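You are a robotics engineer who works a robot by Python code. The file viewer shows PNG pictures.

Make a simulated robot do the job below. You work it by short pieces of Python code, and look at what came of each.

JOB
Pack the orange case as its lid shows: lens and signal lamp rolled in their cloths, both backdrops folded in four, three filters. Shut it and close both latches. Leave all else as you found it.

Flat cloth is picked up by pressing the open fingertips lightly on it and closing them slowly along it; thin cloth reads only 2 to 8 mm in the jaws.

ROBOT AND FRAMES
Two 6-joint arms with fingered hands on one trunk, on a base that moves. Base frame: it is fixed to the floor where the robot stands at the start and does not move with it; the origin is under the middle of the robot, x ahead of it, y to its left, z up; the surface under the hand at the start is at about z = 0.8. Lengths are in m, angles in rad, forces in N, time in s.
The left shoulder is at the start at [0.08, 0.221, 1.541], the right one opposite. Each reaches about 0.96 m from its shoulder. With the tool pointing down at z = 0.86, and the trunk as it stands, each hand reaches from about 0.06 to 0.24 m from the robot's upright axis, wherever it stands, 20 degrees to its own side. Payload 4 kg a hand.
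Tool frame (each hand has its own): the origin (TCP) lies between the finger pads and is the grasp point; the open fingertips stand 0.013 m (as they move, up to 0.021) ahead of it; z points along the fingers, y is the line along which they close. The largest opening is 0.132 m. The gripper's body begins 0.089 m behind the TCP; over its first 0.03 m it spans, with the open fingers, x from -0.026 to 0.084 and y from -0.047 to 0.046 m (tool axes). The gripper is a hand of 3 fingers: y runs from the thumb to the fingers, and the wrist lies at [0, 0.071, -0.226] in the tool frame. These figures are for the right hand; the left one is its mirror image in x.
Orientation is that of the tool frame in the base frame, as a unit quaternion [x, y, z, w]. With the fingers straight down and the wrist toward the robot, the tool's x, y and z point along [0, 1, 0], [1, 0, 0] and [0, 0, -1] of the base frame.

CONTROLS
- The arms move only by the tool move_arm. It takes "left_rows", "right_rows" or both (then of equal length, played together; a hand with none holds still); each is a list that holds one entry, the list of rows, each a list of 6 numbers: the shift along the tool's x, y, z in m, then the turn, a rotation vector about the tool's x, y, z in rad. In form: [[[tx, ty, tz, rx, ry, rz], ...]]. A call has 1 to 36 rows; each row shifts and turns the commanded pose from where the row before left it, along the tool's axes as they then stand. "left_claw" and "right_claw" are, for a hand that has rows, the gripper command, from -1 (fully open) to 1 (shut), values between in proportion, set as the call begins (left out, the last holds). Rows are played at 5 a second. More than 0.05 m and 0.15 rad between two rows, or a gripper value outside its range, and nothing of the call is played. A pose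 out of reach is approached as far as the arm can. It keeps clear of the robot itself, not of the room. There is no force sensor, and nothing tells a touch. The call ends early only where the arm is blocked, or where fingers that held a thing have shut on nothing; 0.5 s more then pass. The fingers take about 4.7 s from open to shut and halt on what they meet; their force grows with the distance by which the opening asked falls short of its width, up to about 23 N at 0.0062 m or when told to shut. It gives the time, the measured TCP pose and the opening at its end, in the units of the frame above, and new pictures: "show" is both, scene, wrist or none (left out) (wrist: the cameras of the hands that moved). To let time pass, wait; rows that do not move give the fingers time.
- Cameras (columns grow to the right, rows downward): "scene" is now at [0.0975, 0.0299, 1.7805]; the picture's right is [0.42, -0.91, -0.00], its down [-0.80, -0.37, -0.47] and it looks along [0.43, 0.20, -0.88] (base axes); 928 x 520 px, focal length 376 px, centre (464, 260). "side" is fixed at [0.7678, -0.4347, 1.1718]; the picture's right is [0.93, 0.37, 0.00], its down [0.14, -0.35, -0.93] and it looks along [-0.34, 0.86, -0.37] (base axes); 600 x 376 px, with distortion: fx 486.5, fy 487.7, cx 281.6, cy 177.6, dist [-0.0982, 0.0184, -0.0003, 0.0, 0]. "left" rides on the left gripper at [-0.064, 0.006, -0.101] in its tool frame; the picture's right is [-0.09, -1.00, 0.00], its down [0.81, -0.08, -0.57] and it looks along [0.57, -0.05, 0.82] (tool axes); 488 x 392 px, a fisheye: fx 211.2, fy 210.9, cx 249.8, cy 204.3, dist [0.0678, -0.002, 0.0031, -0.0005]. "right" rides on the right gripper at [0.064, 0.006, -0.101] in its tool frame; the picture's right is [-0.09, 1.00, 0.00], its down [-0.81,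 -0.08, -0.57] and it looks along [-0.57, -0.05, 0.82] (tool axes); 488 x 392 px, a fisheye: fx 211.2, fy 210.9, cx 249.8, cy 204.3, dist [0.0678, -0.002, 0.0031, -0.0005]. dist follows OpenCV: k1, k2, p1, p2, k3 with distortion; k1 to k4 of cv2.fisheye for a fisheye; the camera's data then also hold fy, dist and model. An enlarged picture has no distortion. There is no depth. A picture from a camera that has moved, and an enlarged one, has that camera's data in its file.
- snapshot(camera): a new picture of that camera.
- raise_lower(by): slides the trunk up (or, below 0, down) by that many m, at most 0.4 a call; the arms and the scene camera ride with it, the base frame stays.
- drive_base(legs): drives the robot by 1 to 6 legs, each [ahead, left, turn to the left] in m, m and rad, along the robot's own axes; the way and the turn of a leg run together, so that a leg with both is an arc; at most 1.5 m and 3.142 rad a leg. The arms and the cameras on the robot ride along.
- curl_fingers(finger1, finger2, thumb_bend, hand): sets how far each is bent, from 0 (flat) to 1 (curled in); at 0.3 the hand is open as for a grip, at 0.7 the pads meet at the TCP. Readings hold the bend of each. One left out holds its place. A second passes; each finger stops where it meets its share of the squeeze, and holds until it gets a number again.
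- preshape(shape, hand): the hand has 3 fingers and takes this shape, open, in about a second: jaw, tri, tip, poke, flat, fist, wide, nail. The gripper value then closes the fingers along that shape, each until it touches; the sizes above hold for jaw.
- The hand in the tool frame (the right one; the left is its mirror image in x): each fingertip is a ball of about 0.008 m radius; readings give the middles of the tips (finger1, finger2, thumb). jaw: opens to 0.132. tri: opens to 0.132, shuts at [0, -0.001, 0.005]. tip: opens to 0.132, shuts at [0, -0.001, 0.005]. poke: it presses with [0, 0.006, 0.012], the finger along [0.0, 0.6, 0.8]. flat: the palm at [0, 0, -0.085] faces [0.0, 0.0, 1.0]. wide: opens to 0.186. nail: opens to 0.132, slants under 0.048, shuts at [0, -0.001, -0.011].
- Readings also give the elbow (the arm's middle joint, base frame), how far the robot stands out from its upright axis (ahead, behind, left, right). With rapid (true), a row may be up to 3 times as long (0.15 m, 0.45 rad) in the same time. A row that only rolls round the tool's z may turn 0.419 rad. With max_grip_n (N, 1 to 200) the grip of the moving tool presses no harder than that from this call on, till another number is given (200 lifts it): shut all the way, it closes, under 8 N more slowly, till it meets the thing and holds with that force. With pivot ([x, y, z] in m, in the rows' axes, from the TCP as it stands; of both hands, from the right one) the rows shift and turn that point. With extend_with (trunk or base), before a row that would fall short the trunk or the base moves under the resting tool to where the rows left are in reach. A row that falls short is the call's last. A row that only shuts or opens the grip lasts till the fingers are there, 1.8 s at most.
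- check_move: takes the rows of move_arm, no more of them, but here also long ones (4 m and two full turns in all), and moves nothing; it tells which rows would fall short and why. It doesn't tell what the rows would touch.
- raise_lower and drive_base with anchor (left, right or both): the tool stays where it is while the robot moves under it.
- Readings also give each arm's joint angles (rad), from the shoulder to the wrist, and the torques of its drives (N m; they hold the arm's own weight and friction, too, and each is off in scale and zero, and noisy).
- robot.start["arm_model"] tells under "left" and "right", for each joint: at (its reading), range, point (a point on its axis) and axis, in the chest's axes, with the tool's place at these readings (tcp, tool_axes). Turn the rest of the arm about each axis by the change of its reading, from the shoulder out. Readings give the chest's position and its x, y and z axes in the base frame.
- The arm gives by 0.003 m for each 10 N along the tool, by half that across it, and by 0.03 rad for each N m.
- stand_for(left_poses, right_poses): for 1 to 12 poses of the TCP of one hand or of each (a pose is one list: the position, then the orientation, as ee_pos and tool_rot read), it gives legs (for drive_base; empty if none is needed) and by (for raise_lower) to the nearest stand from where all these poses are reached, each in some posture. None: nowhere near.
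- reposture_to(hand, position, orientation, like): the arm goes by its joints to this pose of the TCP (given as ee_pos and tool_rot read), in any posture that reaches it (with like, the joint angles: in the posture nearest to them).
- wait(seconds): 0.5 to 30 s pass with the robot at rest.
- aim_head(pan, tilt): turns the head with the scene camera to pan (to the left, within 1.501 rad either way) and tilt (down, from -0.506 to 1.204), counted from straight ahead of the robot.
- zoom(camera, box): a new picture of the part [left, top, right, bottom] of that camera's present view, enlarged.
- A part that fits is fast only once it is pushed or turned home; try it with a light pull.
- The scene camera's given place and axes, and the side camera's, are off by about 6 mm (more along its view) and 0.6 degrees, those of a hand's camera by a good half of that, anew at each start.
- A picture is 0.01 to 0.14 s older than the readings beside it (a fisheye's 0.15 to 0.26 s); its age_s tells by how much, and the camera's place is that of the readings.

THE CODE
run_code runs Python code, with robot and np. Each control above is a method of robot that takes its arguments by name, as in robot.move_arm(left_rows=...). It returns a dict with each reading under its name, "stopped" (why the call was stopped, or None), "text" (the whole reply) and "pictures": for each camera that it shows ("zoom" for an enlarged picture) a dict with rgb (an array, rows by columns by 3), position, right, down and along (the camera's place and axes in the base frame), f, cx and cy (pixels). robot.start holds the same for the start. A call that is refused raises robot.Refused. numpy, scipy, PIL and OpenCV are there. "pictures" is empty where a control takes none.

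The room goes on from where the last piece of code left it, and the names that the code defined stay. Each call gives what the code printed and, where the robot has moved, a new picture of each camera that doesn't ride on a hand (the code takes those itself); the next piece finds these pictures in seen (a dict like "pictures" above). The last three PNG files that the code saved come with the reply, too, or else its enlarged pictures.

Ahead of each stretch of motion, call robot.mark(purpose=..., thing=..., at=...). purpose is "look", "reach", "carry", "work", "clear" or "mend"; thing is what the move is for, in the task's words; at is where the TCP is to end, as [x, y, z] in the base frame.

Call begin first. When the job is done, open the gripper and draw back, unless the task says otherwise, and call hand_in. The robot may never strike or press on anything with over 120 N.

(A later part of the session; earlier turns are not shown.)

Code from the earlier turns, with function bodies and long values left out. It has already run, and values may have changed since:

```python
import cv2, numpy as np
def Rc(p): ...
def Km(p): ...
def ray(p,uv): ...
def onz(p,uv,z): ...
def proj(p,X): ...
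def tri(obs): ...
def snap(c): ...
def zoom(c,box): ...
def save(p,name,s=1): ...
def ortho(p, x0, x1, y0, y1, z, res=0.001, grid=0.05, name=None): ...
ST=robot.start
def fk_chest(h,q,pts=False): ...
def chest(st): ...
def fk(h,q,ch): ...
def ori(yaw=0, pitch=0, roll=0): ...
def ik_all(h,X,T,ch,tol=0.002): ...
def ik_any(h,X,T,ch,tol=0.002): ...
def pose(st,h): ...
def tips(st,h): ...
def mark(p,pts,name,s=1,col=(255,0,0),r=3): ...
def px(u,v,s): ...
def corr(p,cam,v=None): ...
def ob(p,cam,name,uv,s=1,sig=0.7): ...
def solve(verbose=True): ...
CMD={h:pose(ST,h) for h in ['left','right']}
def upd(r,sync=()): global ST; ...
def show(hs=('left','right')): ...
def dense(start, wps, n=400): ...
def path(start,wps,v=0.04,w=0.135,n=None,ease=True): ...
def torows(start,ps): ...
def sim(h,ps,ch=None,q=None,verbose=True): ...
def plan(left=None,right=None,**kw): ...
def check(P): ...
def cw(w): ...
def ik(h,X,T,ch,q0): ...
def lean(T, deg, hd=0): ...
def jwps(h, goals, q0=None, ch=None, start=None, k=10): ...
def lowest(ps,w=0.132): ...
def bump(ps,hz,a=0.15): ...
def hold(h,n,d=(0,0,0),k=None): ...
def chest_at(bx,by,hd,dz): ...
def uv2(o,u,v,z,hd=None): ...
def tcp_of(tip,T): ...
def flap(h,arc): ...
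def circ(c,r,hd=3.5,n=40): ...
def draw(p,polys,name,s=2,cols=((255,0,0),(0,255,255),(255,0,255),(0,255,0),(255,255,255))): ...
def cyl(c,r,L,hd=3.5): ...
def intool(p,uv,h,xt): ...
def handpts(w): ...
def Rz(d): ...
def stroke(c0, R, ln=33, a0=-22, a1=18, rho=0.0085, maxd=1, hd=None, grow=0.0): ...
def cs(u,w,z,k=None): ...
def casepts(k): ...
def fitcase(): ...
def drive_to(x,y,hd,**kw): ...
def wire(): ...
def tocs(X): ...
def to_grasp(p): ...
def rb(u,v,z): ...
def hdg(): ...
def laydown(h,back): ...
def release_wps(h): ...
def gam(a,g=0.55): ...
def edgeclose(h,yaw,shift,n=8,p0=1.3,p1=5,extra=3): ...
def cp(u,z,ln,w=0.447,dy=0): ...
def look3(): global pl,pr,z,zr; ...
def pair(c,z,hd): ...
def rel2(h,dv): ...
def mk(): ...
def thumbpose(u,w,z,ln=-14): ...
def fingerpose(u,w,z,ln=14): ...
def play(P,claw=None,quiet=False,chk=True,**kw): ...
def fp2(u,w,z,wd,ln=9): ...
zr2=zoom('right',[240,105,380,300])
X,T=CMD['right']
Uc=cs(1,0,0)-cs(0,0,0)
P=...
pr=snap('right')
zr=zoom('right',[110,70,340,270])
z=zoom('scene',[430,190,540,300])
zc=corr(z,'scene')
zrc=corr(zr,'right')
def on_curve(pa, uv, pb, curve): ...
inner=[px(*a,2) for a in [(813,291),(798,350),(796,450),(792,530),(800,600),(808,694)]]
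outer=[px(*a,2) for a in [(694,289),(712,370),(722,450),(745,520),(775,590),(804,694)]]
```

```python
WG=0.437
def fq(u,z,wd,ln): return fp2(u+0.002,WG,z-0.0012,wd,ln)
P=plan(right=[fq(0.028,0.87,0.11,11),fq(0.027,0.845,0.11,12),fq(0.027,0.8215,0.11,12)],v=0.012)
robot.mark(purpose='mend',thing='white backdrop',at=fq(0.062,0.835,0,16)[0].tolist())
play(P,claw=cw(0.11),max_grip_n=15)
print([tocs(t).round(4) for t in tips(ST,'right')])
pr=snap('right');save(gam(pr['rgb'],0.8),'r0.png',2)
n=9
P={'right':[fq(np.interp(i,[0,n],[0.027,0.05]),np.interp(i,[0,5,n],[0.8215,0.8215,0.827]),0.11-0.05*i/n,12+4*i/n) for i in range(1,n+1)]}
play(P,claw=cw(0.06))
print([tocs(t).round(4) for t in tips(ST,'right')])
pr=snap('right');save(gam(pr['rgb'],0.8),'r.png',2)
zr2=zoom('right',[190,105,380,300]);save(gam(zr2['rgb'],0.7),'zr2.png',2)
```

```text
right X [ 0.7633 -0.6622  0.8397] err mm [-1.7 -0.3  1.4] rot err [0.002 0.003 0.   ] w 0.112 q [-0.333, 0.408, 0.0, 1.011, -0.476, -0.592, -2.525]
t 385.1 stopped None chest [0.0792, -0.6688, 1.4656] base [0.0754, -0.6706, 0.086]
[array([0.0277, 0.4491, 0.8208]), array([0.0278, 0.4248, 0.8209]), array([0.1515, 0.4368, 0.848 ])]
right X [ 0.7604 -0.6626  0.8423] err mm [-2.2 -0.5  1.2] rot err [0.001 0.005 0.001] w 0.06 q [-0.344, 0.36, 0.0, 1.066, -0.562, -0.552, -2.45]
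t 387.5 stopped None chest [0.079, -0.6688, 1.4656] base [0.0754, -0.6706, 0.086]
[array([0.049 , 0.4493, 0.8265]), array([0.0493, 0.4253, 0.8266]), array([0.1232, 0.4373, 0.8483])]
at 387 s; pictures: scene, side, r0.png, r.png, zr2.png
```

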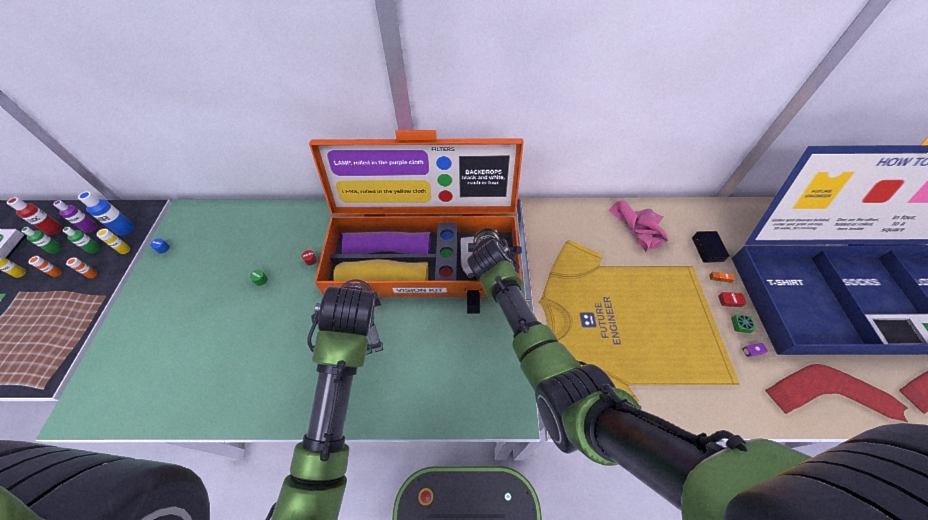

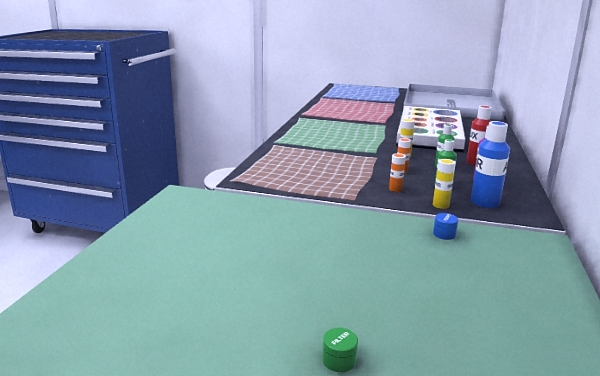

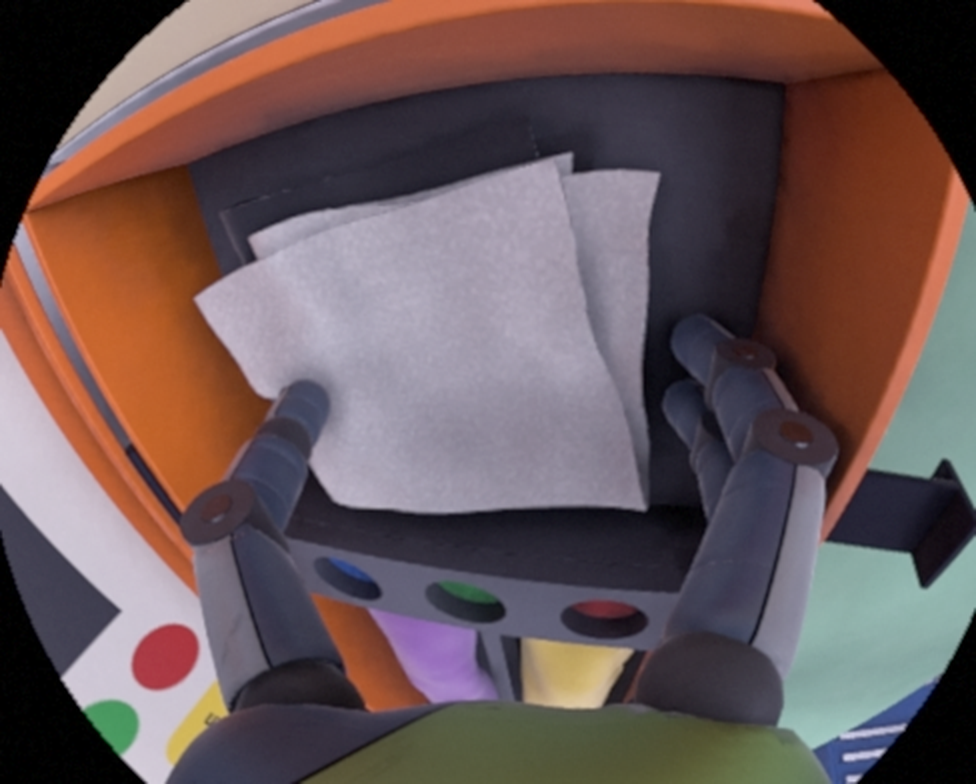

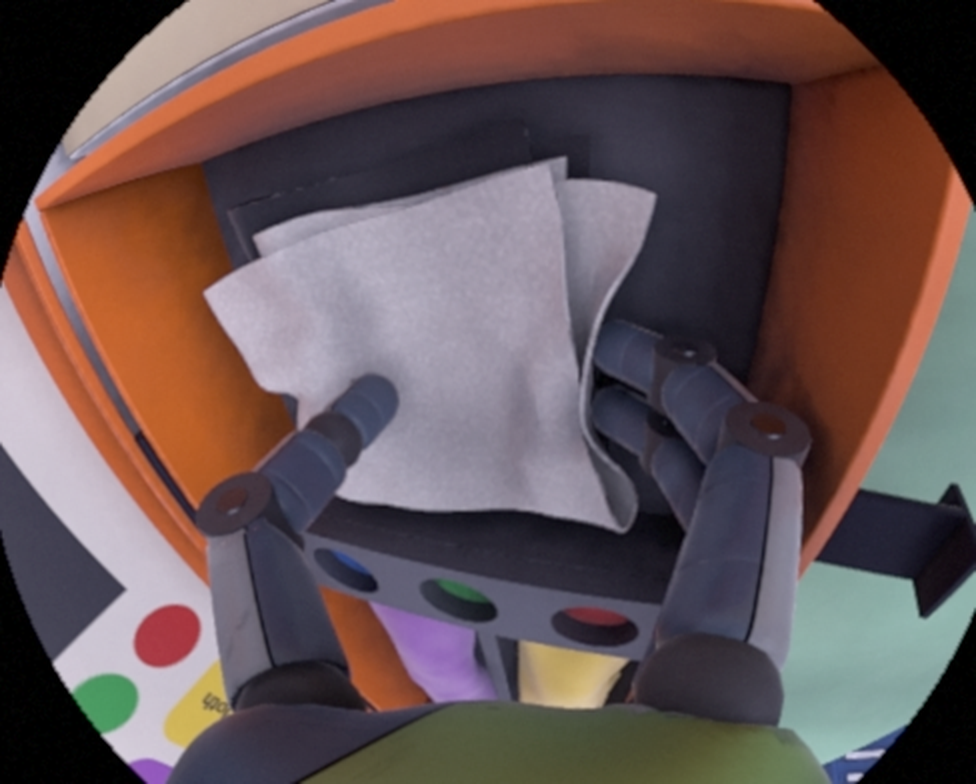

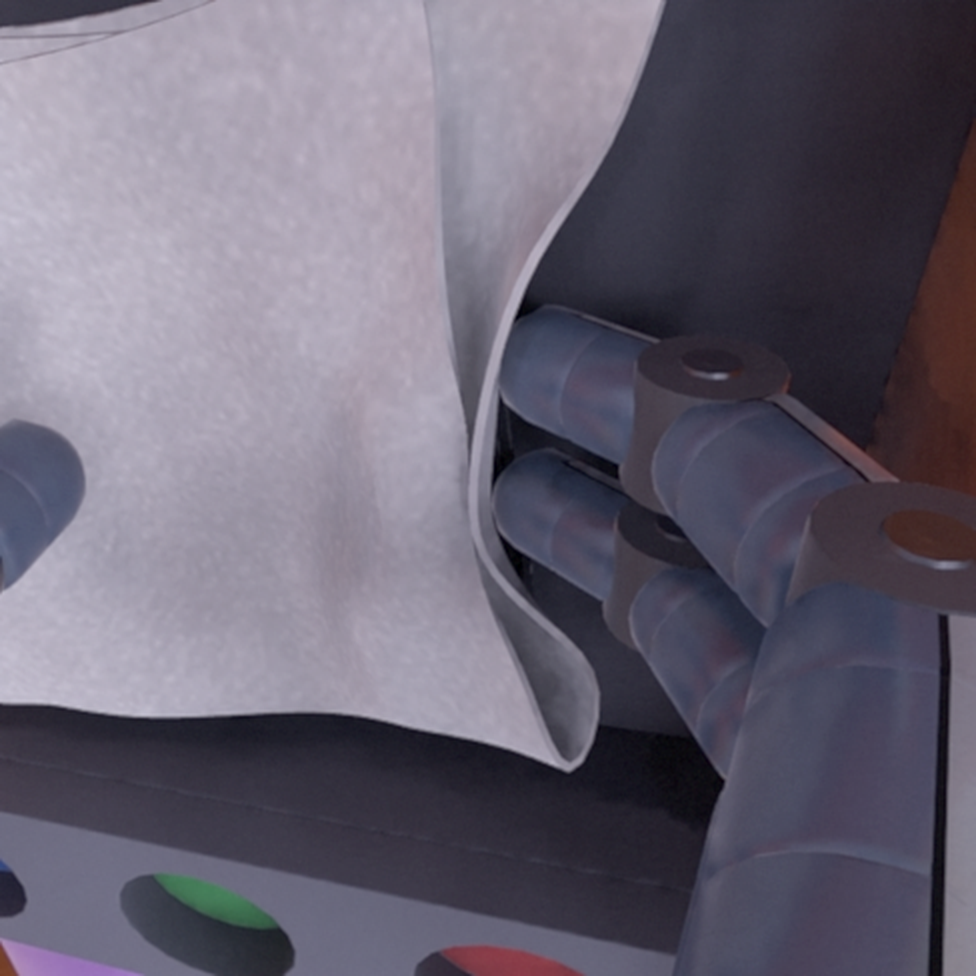

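```python
n=11
ps=[fq(np.interp(i,[0,n],[0.05,0.063]),np.interp(i,[0,n],[0.827,0.832]),0.06*(1-i/n),16) for i in range(1,n+1)]
play({'right':ps+[ps[-1]]*2},claw=1,max_grip_n=15)
print([tocs(t).round(4) for t in tips(ST,'right')])
pr=snap('right');save(gam(pr['rgb'],0.8),'r.png',2)
zr2=zoom('right',[150,80,340,280]);save(gam(zr2['rgb'],0.7),'zr2.png',2)
```

```text
right X [ 0.7447 -0.664   0.8389] err mm [-2.1 -0.6  1.1] rot err [0.001 0.005 0.001] w 0.0 q [-0.356, 0.312, 0.0, 1.126, -0.564, -0.567, -2.445]
t 390.5 stopped None chest [0.0789, -0.6688, 1.4656] base [0.0754, -0.6706, 0.086]
[array([0.0664, 0.4499, 0.8322]), array([0.0665, 0.426 , 0.8309]), array([0.0785, 0.4379, 0.8367])]
at 391 s; pictures: scene, side, r.png, zr2.png
```

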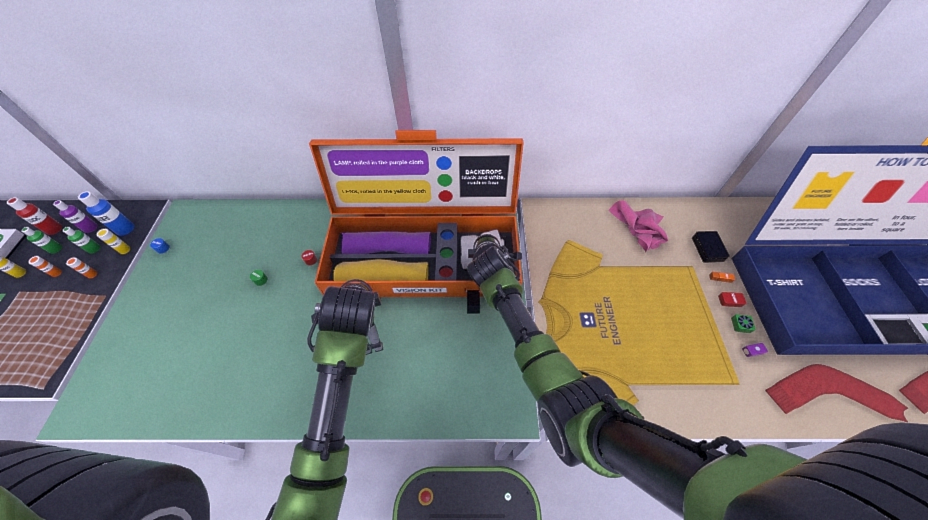

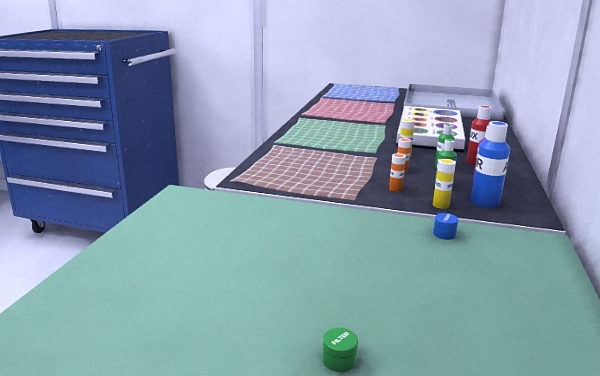

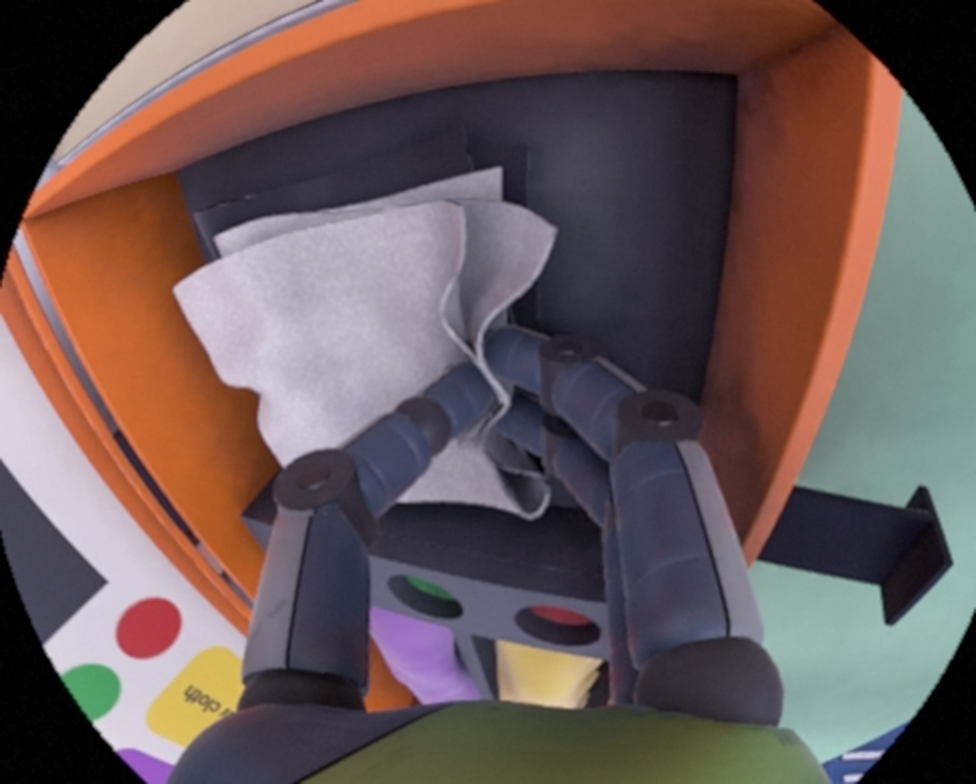

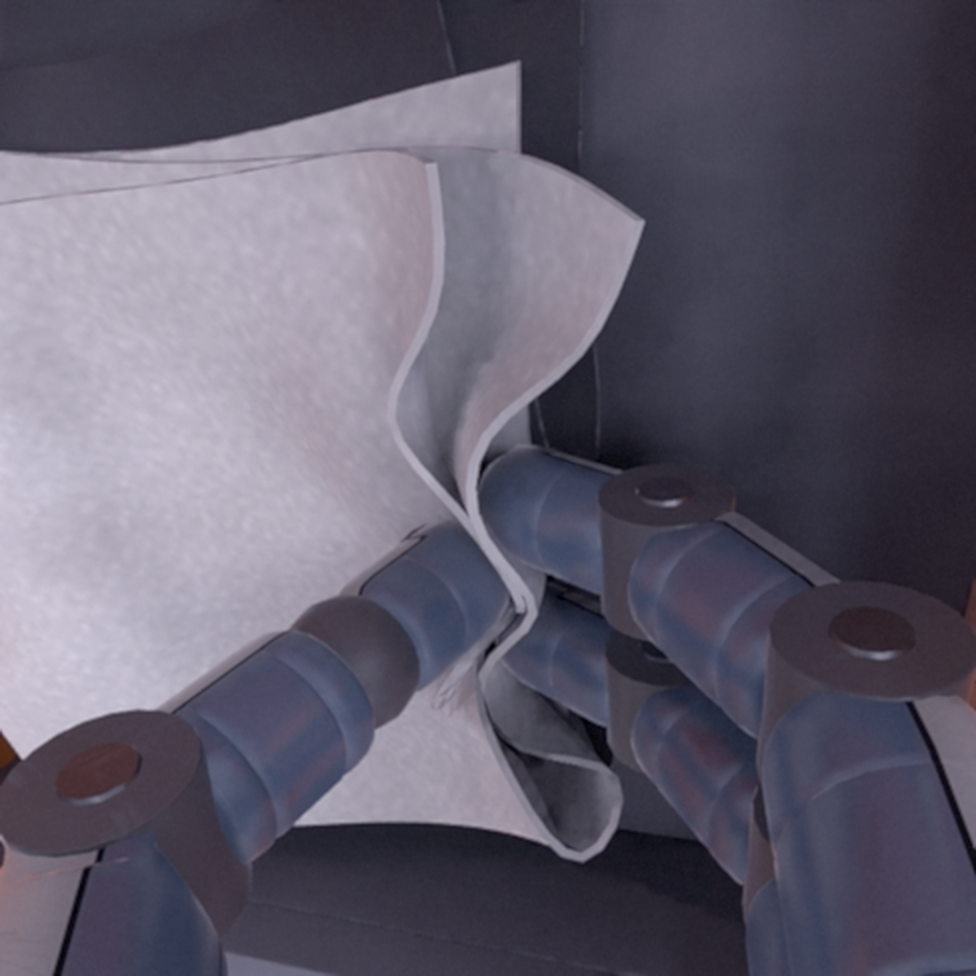

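```python
print(tocs(CMD['right'][0]))
P=plan(right=[cp(0.090,0.875,15,w=0.438),cp(0.125,0.912,13,w=0.439),cp(0.165,0.932,12,w=0.44),cp(0.186,0.94,12,w=0.441)],v=0.015)
play(P)
pr=snap('right');save(gam(pr['rgb'],0.8),'r.png',2)
zr2=zoom('right',[150,60,400,230]);save(gam(zr2['rgb'],0.7),'zr2.png',2)
z=zoom('scene',[430,170,560,320]);save(gam(z['rgb'],0.8),'z.png',1.5)
```

```text
[0.0713 0.437  0.8378]
right X [ 0.8595 -0.6589  0.9411] err mm [-1.9 -1.3  1.1] rot err [-0.002 -0.002  0.001] w 0.0 q [-0.276, 0.677, 0.0, 0.862, -0.349, -0.677, -2.695]
t 393.6 stopped None chest [0.0796, -0.6688, 1.4656] base [0.0754, -0.6706, 0.086]
at 394 s; pictures: scene, side, r.png, zr2.png, z.png
```

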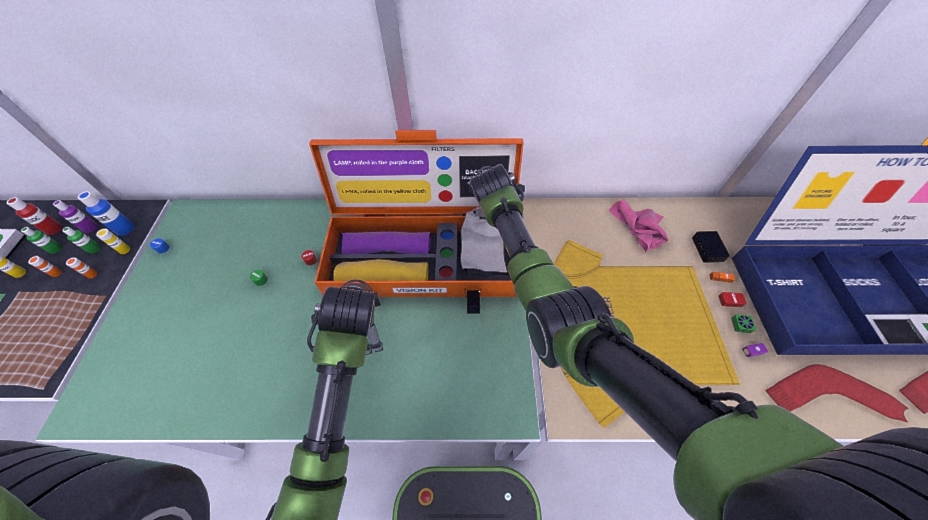

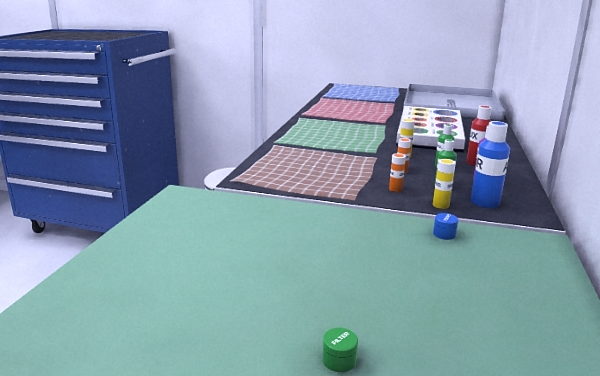

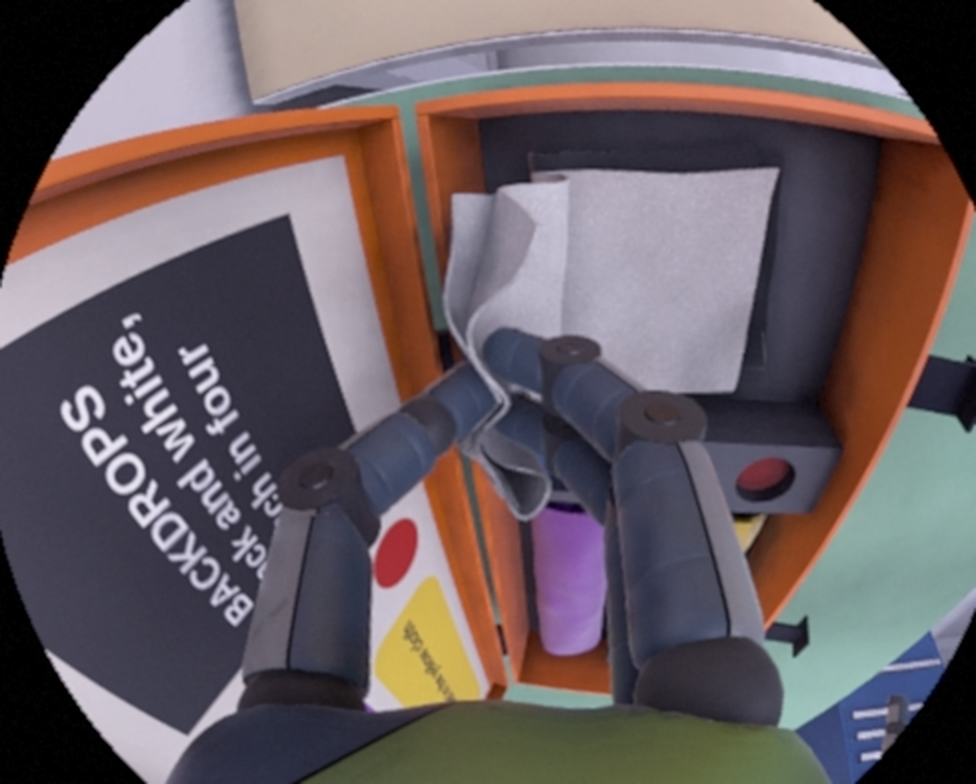

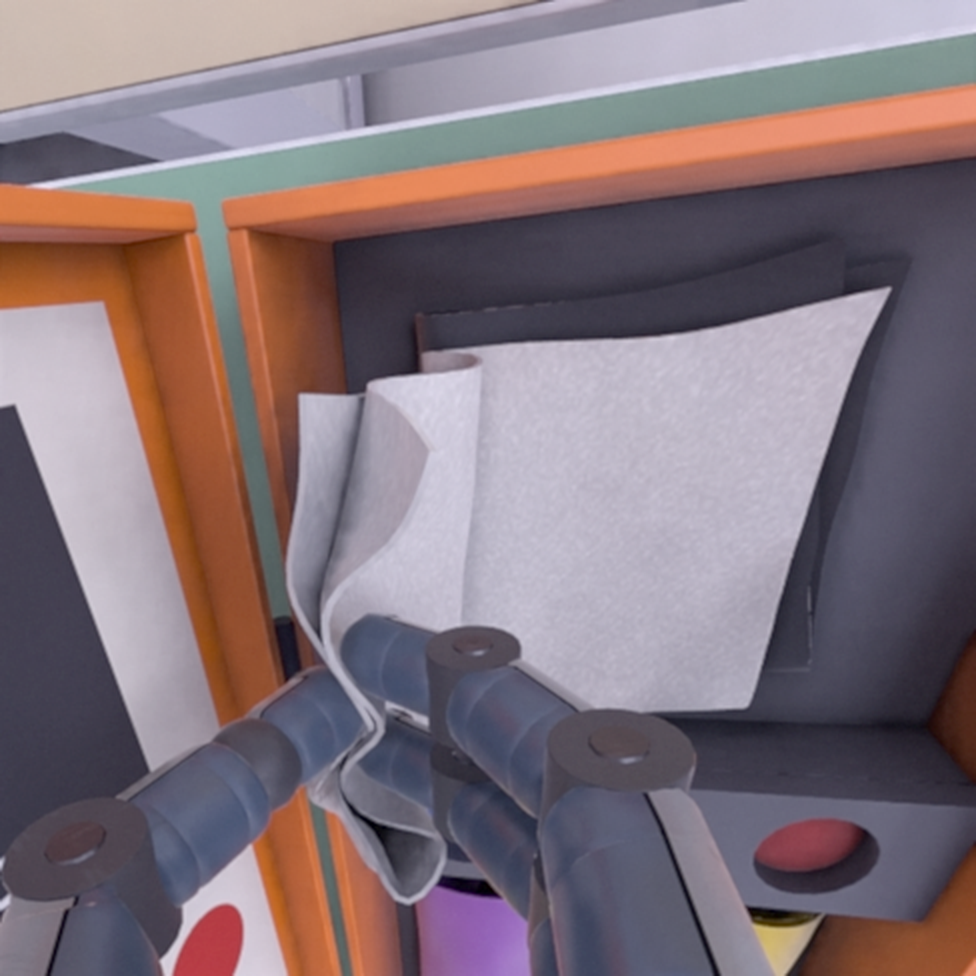

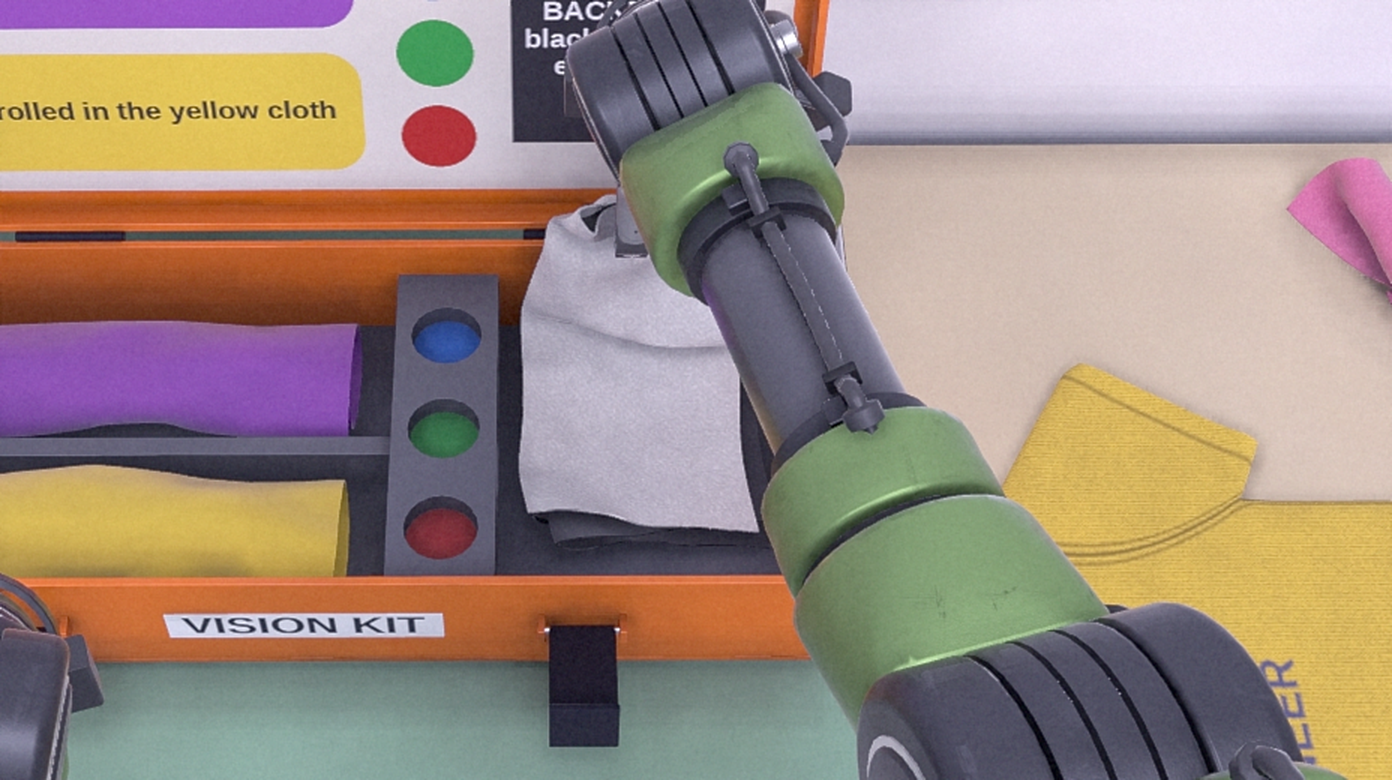

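```python
P=plan(right=[cp(0.186,0.975,12,w=0.441)],v=0.013)
play(P)
pr=snap('right');save(gam(pr['rgb'],0.8),'r.png',2)
zr2=zoom('right',[150,60,400,230]);save(gam(zr2['rgb'],0.7),'zr2.png',2)
z=zoom('scene',[430,170,560,320]);save(gam(z['rgb'],0.8),'z.png',1.5)
```

```text
right X [ 0.8593 -0.6585  0.9755] err mm [-2.1 -0.9  0.5] rot err [-0.002 -0.002  0.001] w 0.0 q [-0.276, 0.665, 0.0, 0.986, -0.311, -0.782, -2.747]
t 395.1 stopped None chest [0.0797, -0.6688, 1.4656] base [0.0754, -0.6706, 0.086]
at 395 s; pictures: scene, side, r.png, zr2.png, z.png
```

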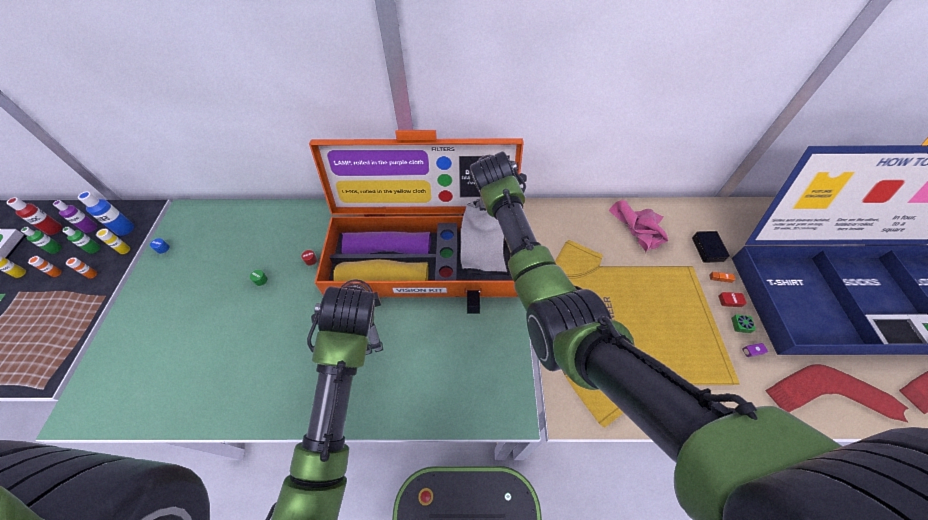

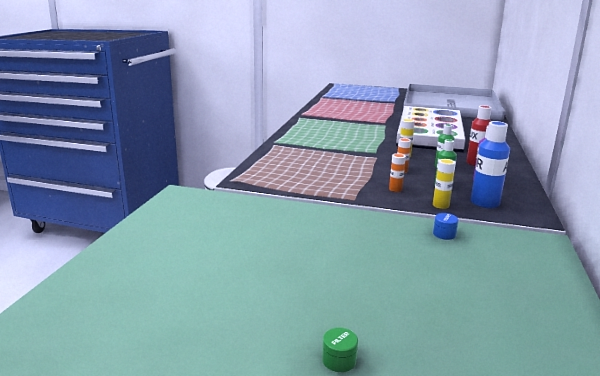

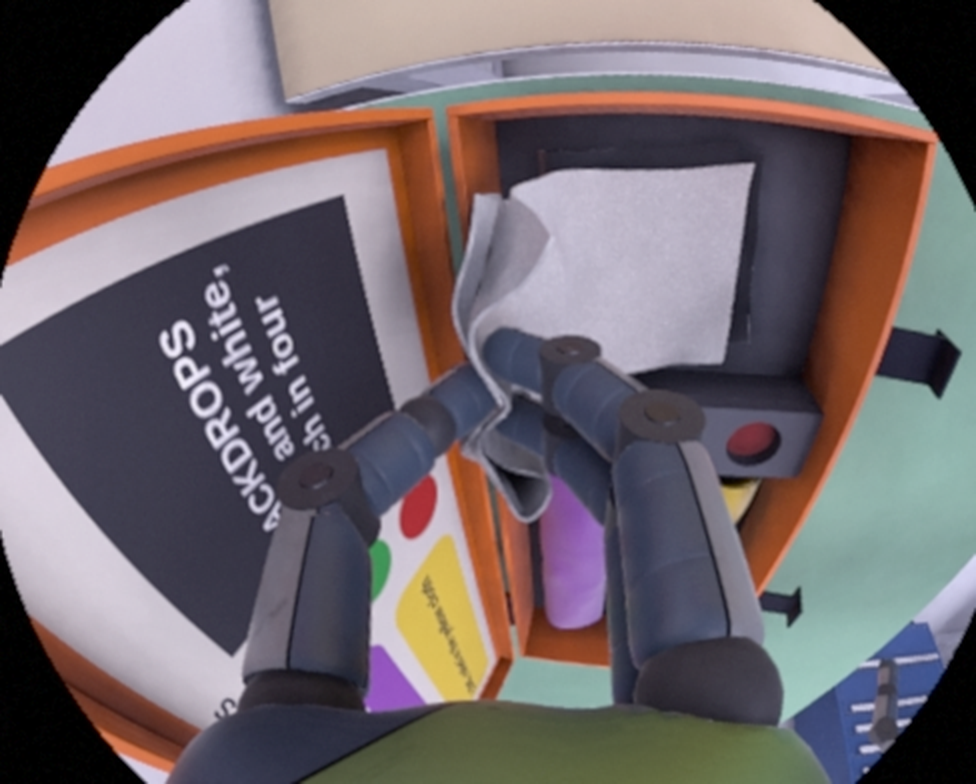

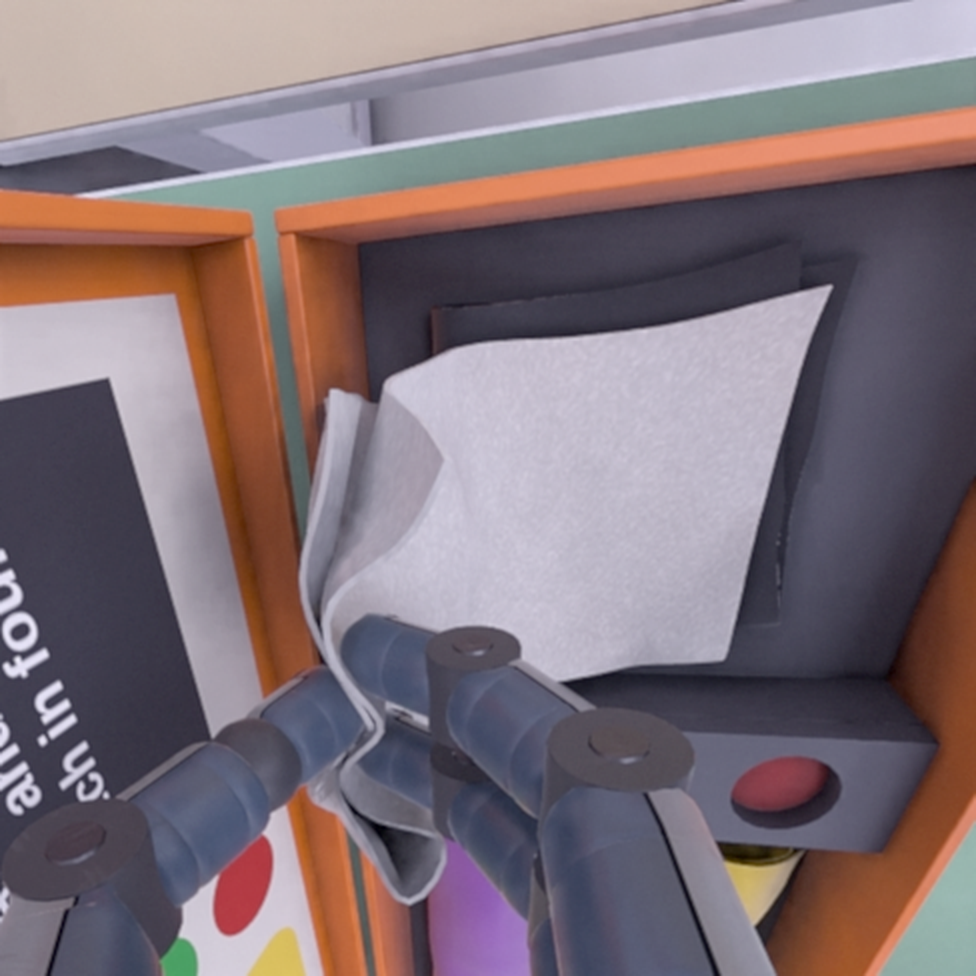

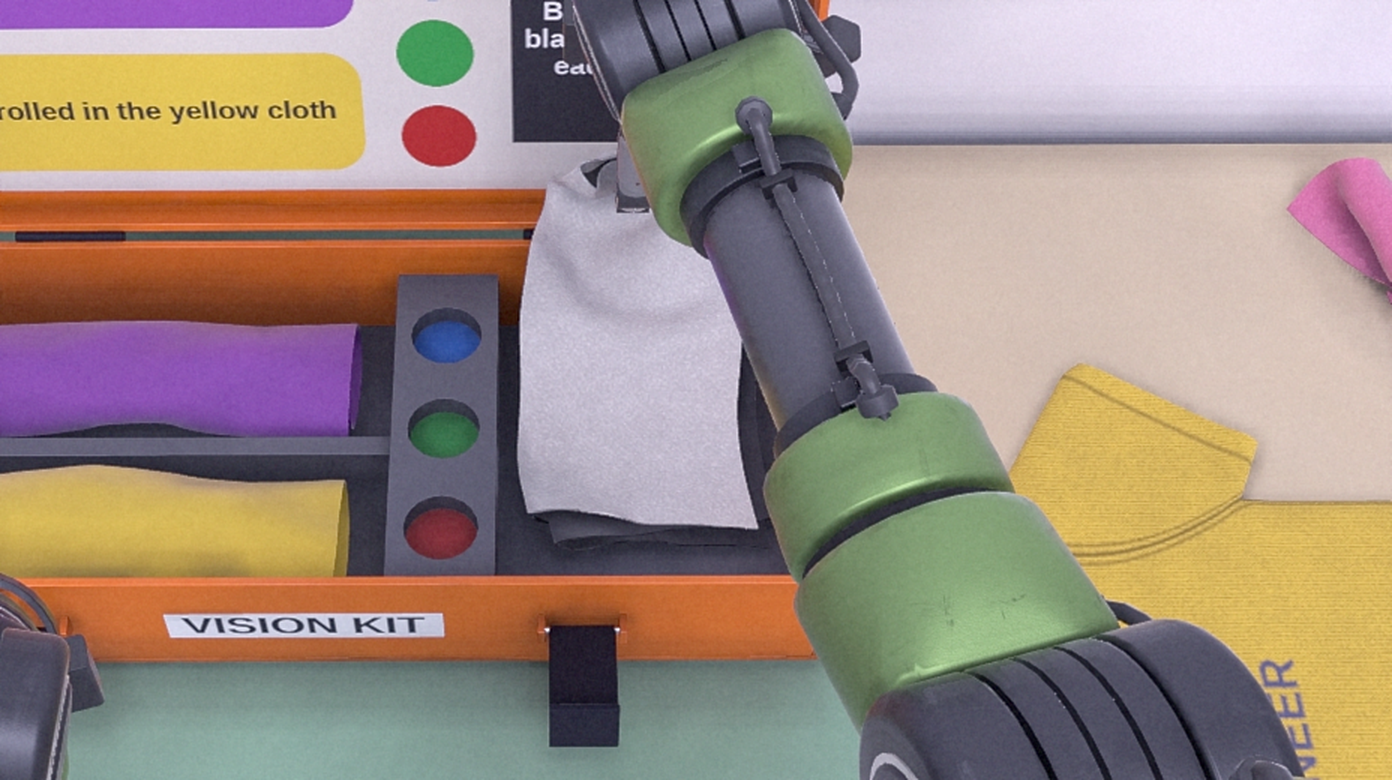

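```python
P=plan(right=[cp(0.182,0.95,12,w=0.441),cp(0.16,0.931,12,w=0.441),cp(0.131,0.908,14,w=0.44),cp(0.106,0.879,16,w=0.439),cp(0.091,0.846,18,w=0.438)],v=0.015)
robot.mark(purpose='work',thing='white backdrop',at=P['right'][-1][0].tolist())
play(P)
pr=snap('right');save(gam(pr['rgb'],0.8),'r.png',2)
zr2=zoom('right',[100,60,340,280]);save(gam(zr2['rgb'],0.7),'zr2.png',2)
z=zoom('scene',[430,190,540,300]);save(gam(z['rgb'],0.8),'z.png',1.5)
```

```text
right X [ 0.7649 -0.6632  0.8472] err mm [-1.6 -0.5  1.2] rot err [0.002 0.006 0.001] w 0.0 q [-0.344, 0.349, 0.0, 1.082, -0.595, -0.527, -2.424]
t 398.2 stopped None chest [0.079, -0.6688, 1.4656] base [0.0754, -0.6706, 0.086]
at 398 s; pictures: scene, side, r.png, zr2.png, z.png
```

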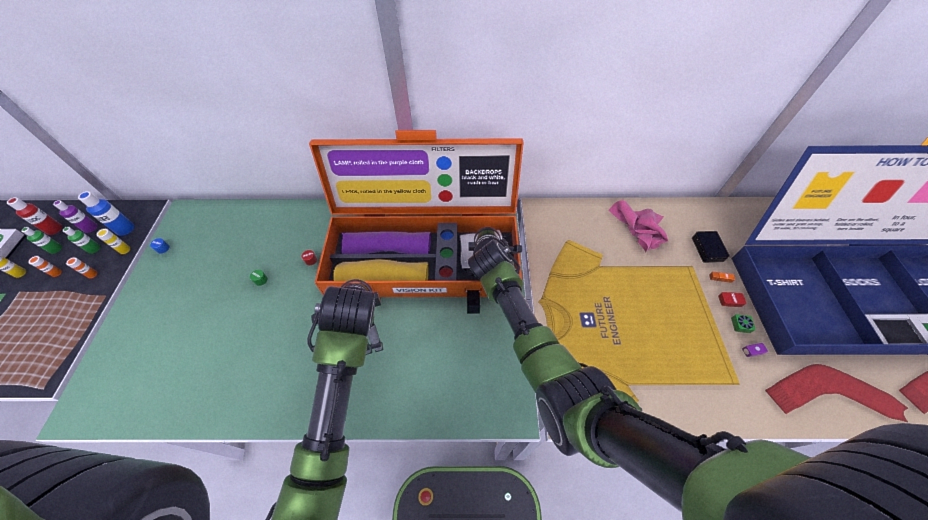

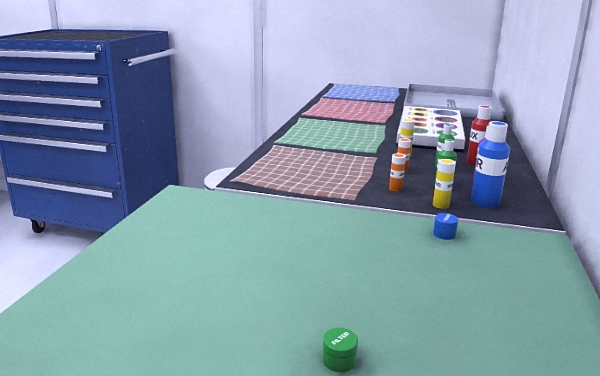

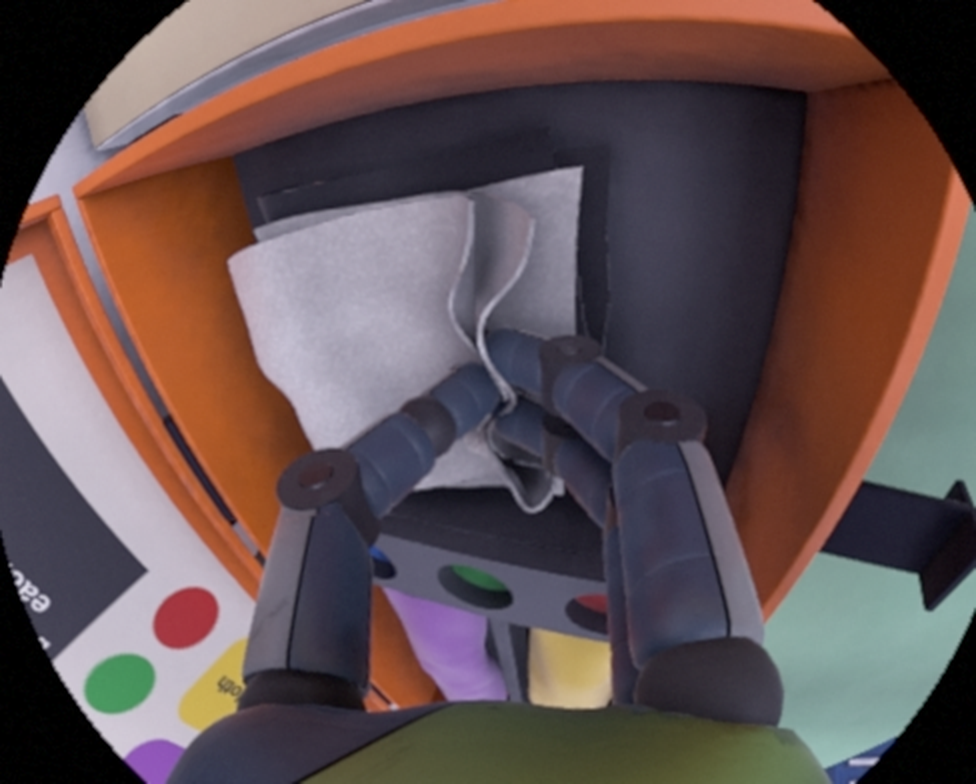

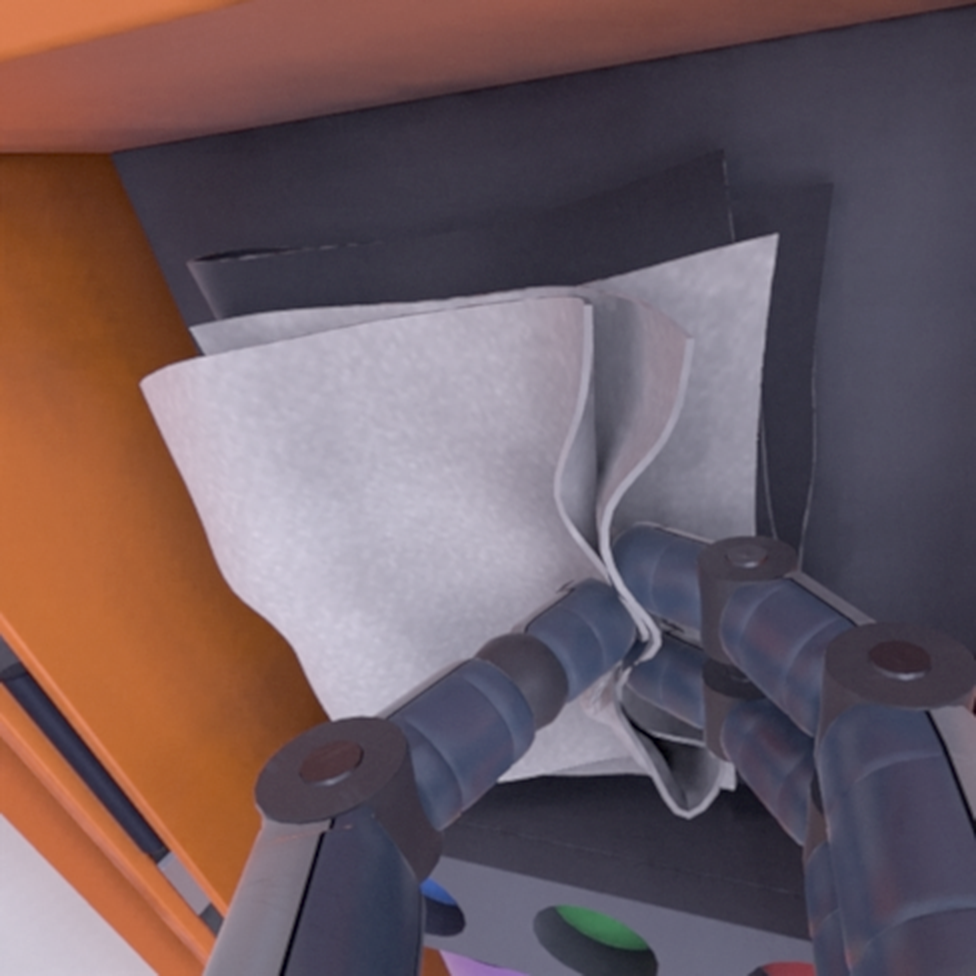

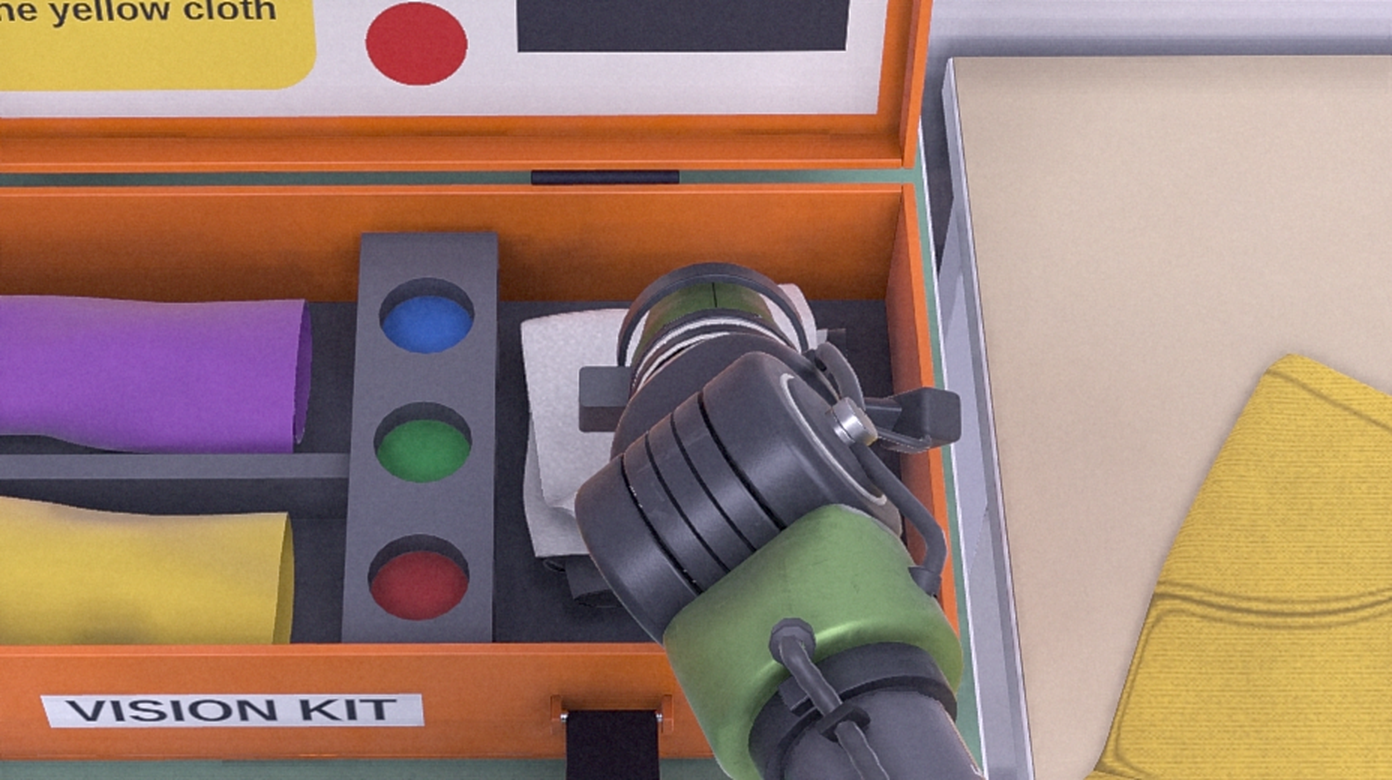

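```python
P={'right':hold('right',3)+path(CMD['right'],[cp(0.086,0.862,15,w=0.438),cp(0.076,0.89,10,w=0.438),cp(0.055,0.93,6,w=0.438)],v=0.016)}
robot.mark(purpose='clear',thing='white backdrop',at=P['right'][-1][0].tolist())
play(P,claw=cw(0.034))
pr=snap('right');save(gam(pr['rgb'],0.8),'r.png',2)
zr=zoom('right',[100,50,330,250]);save(gam(zr['rgb'],0.8),'zr.png',2)
z=zoom('scene',[430,190,540,300]);save(gam(z['rgb'],0.8),'z.png',1.5)
```

```text
right X [ 0.7285 -0.6672  0.9305] err mm [-2.1 -1.4  0.5] rot err [ 0.003 -0.001 -0.001] w 0.036 q [-0.339, 0.333, 0.0, 1.419, -0.288, -0.993, -2.74]
t 401.3 stopped None chest [0.0789, -0.6689, 1.4656] base [0.0754, -0.6706, 0.086]
at 401 s; pictures: scene, side, r.png, zr.png, z.png
```

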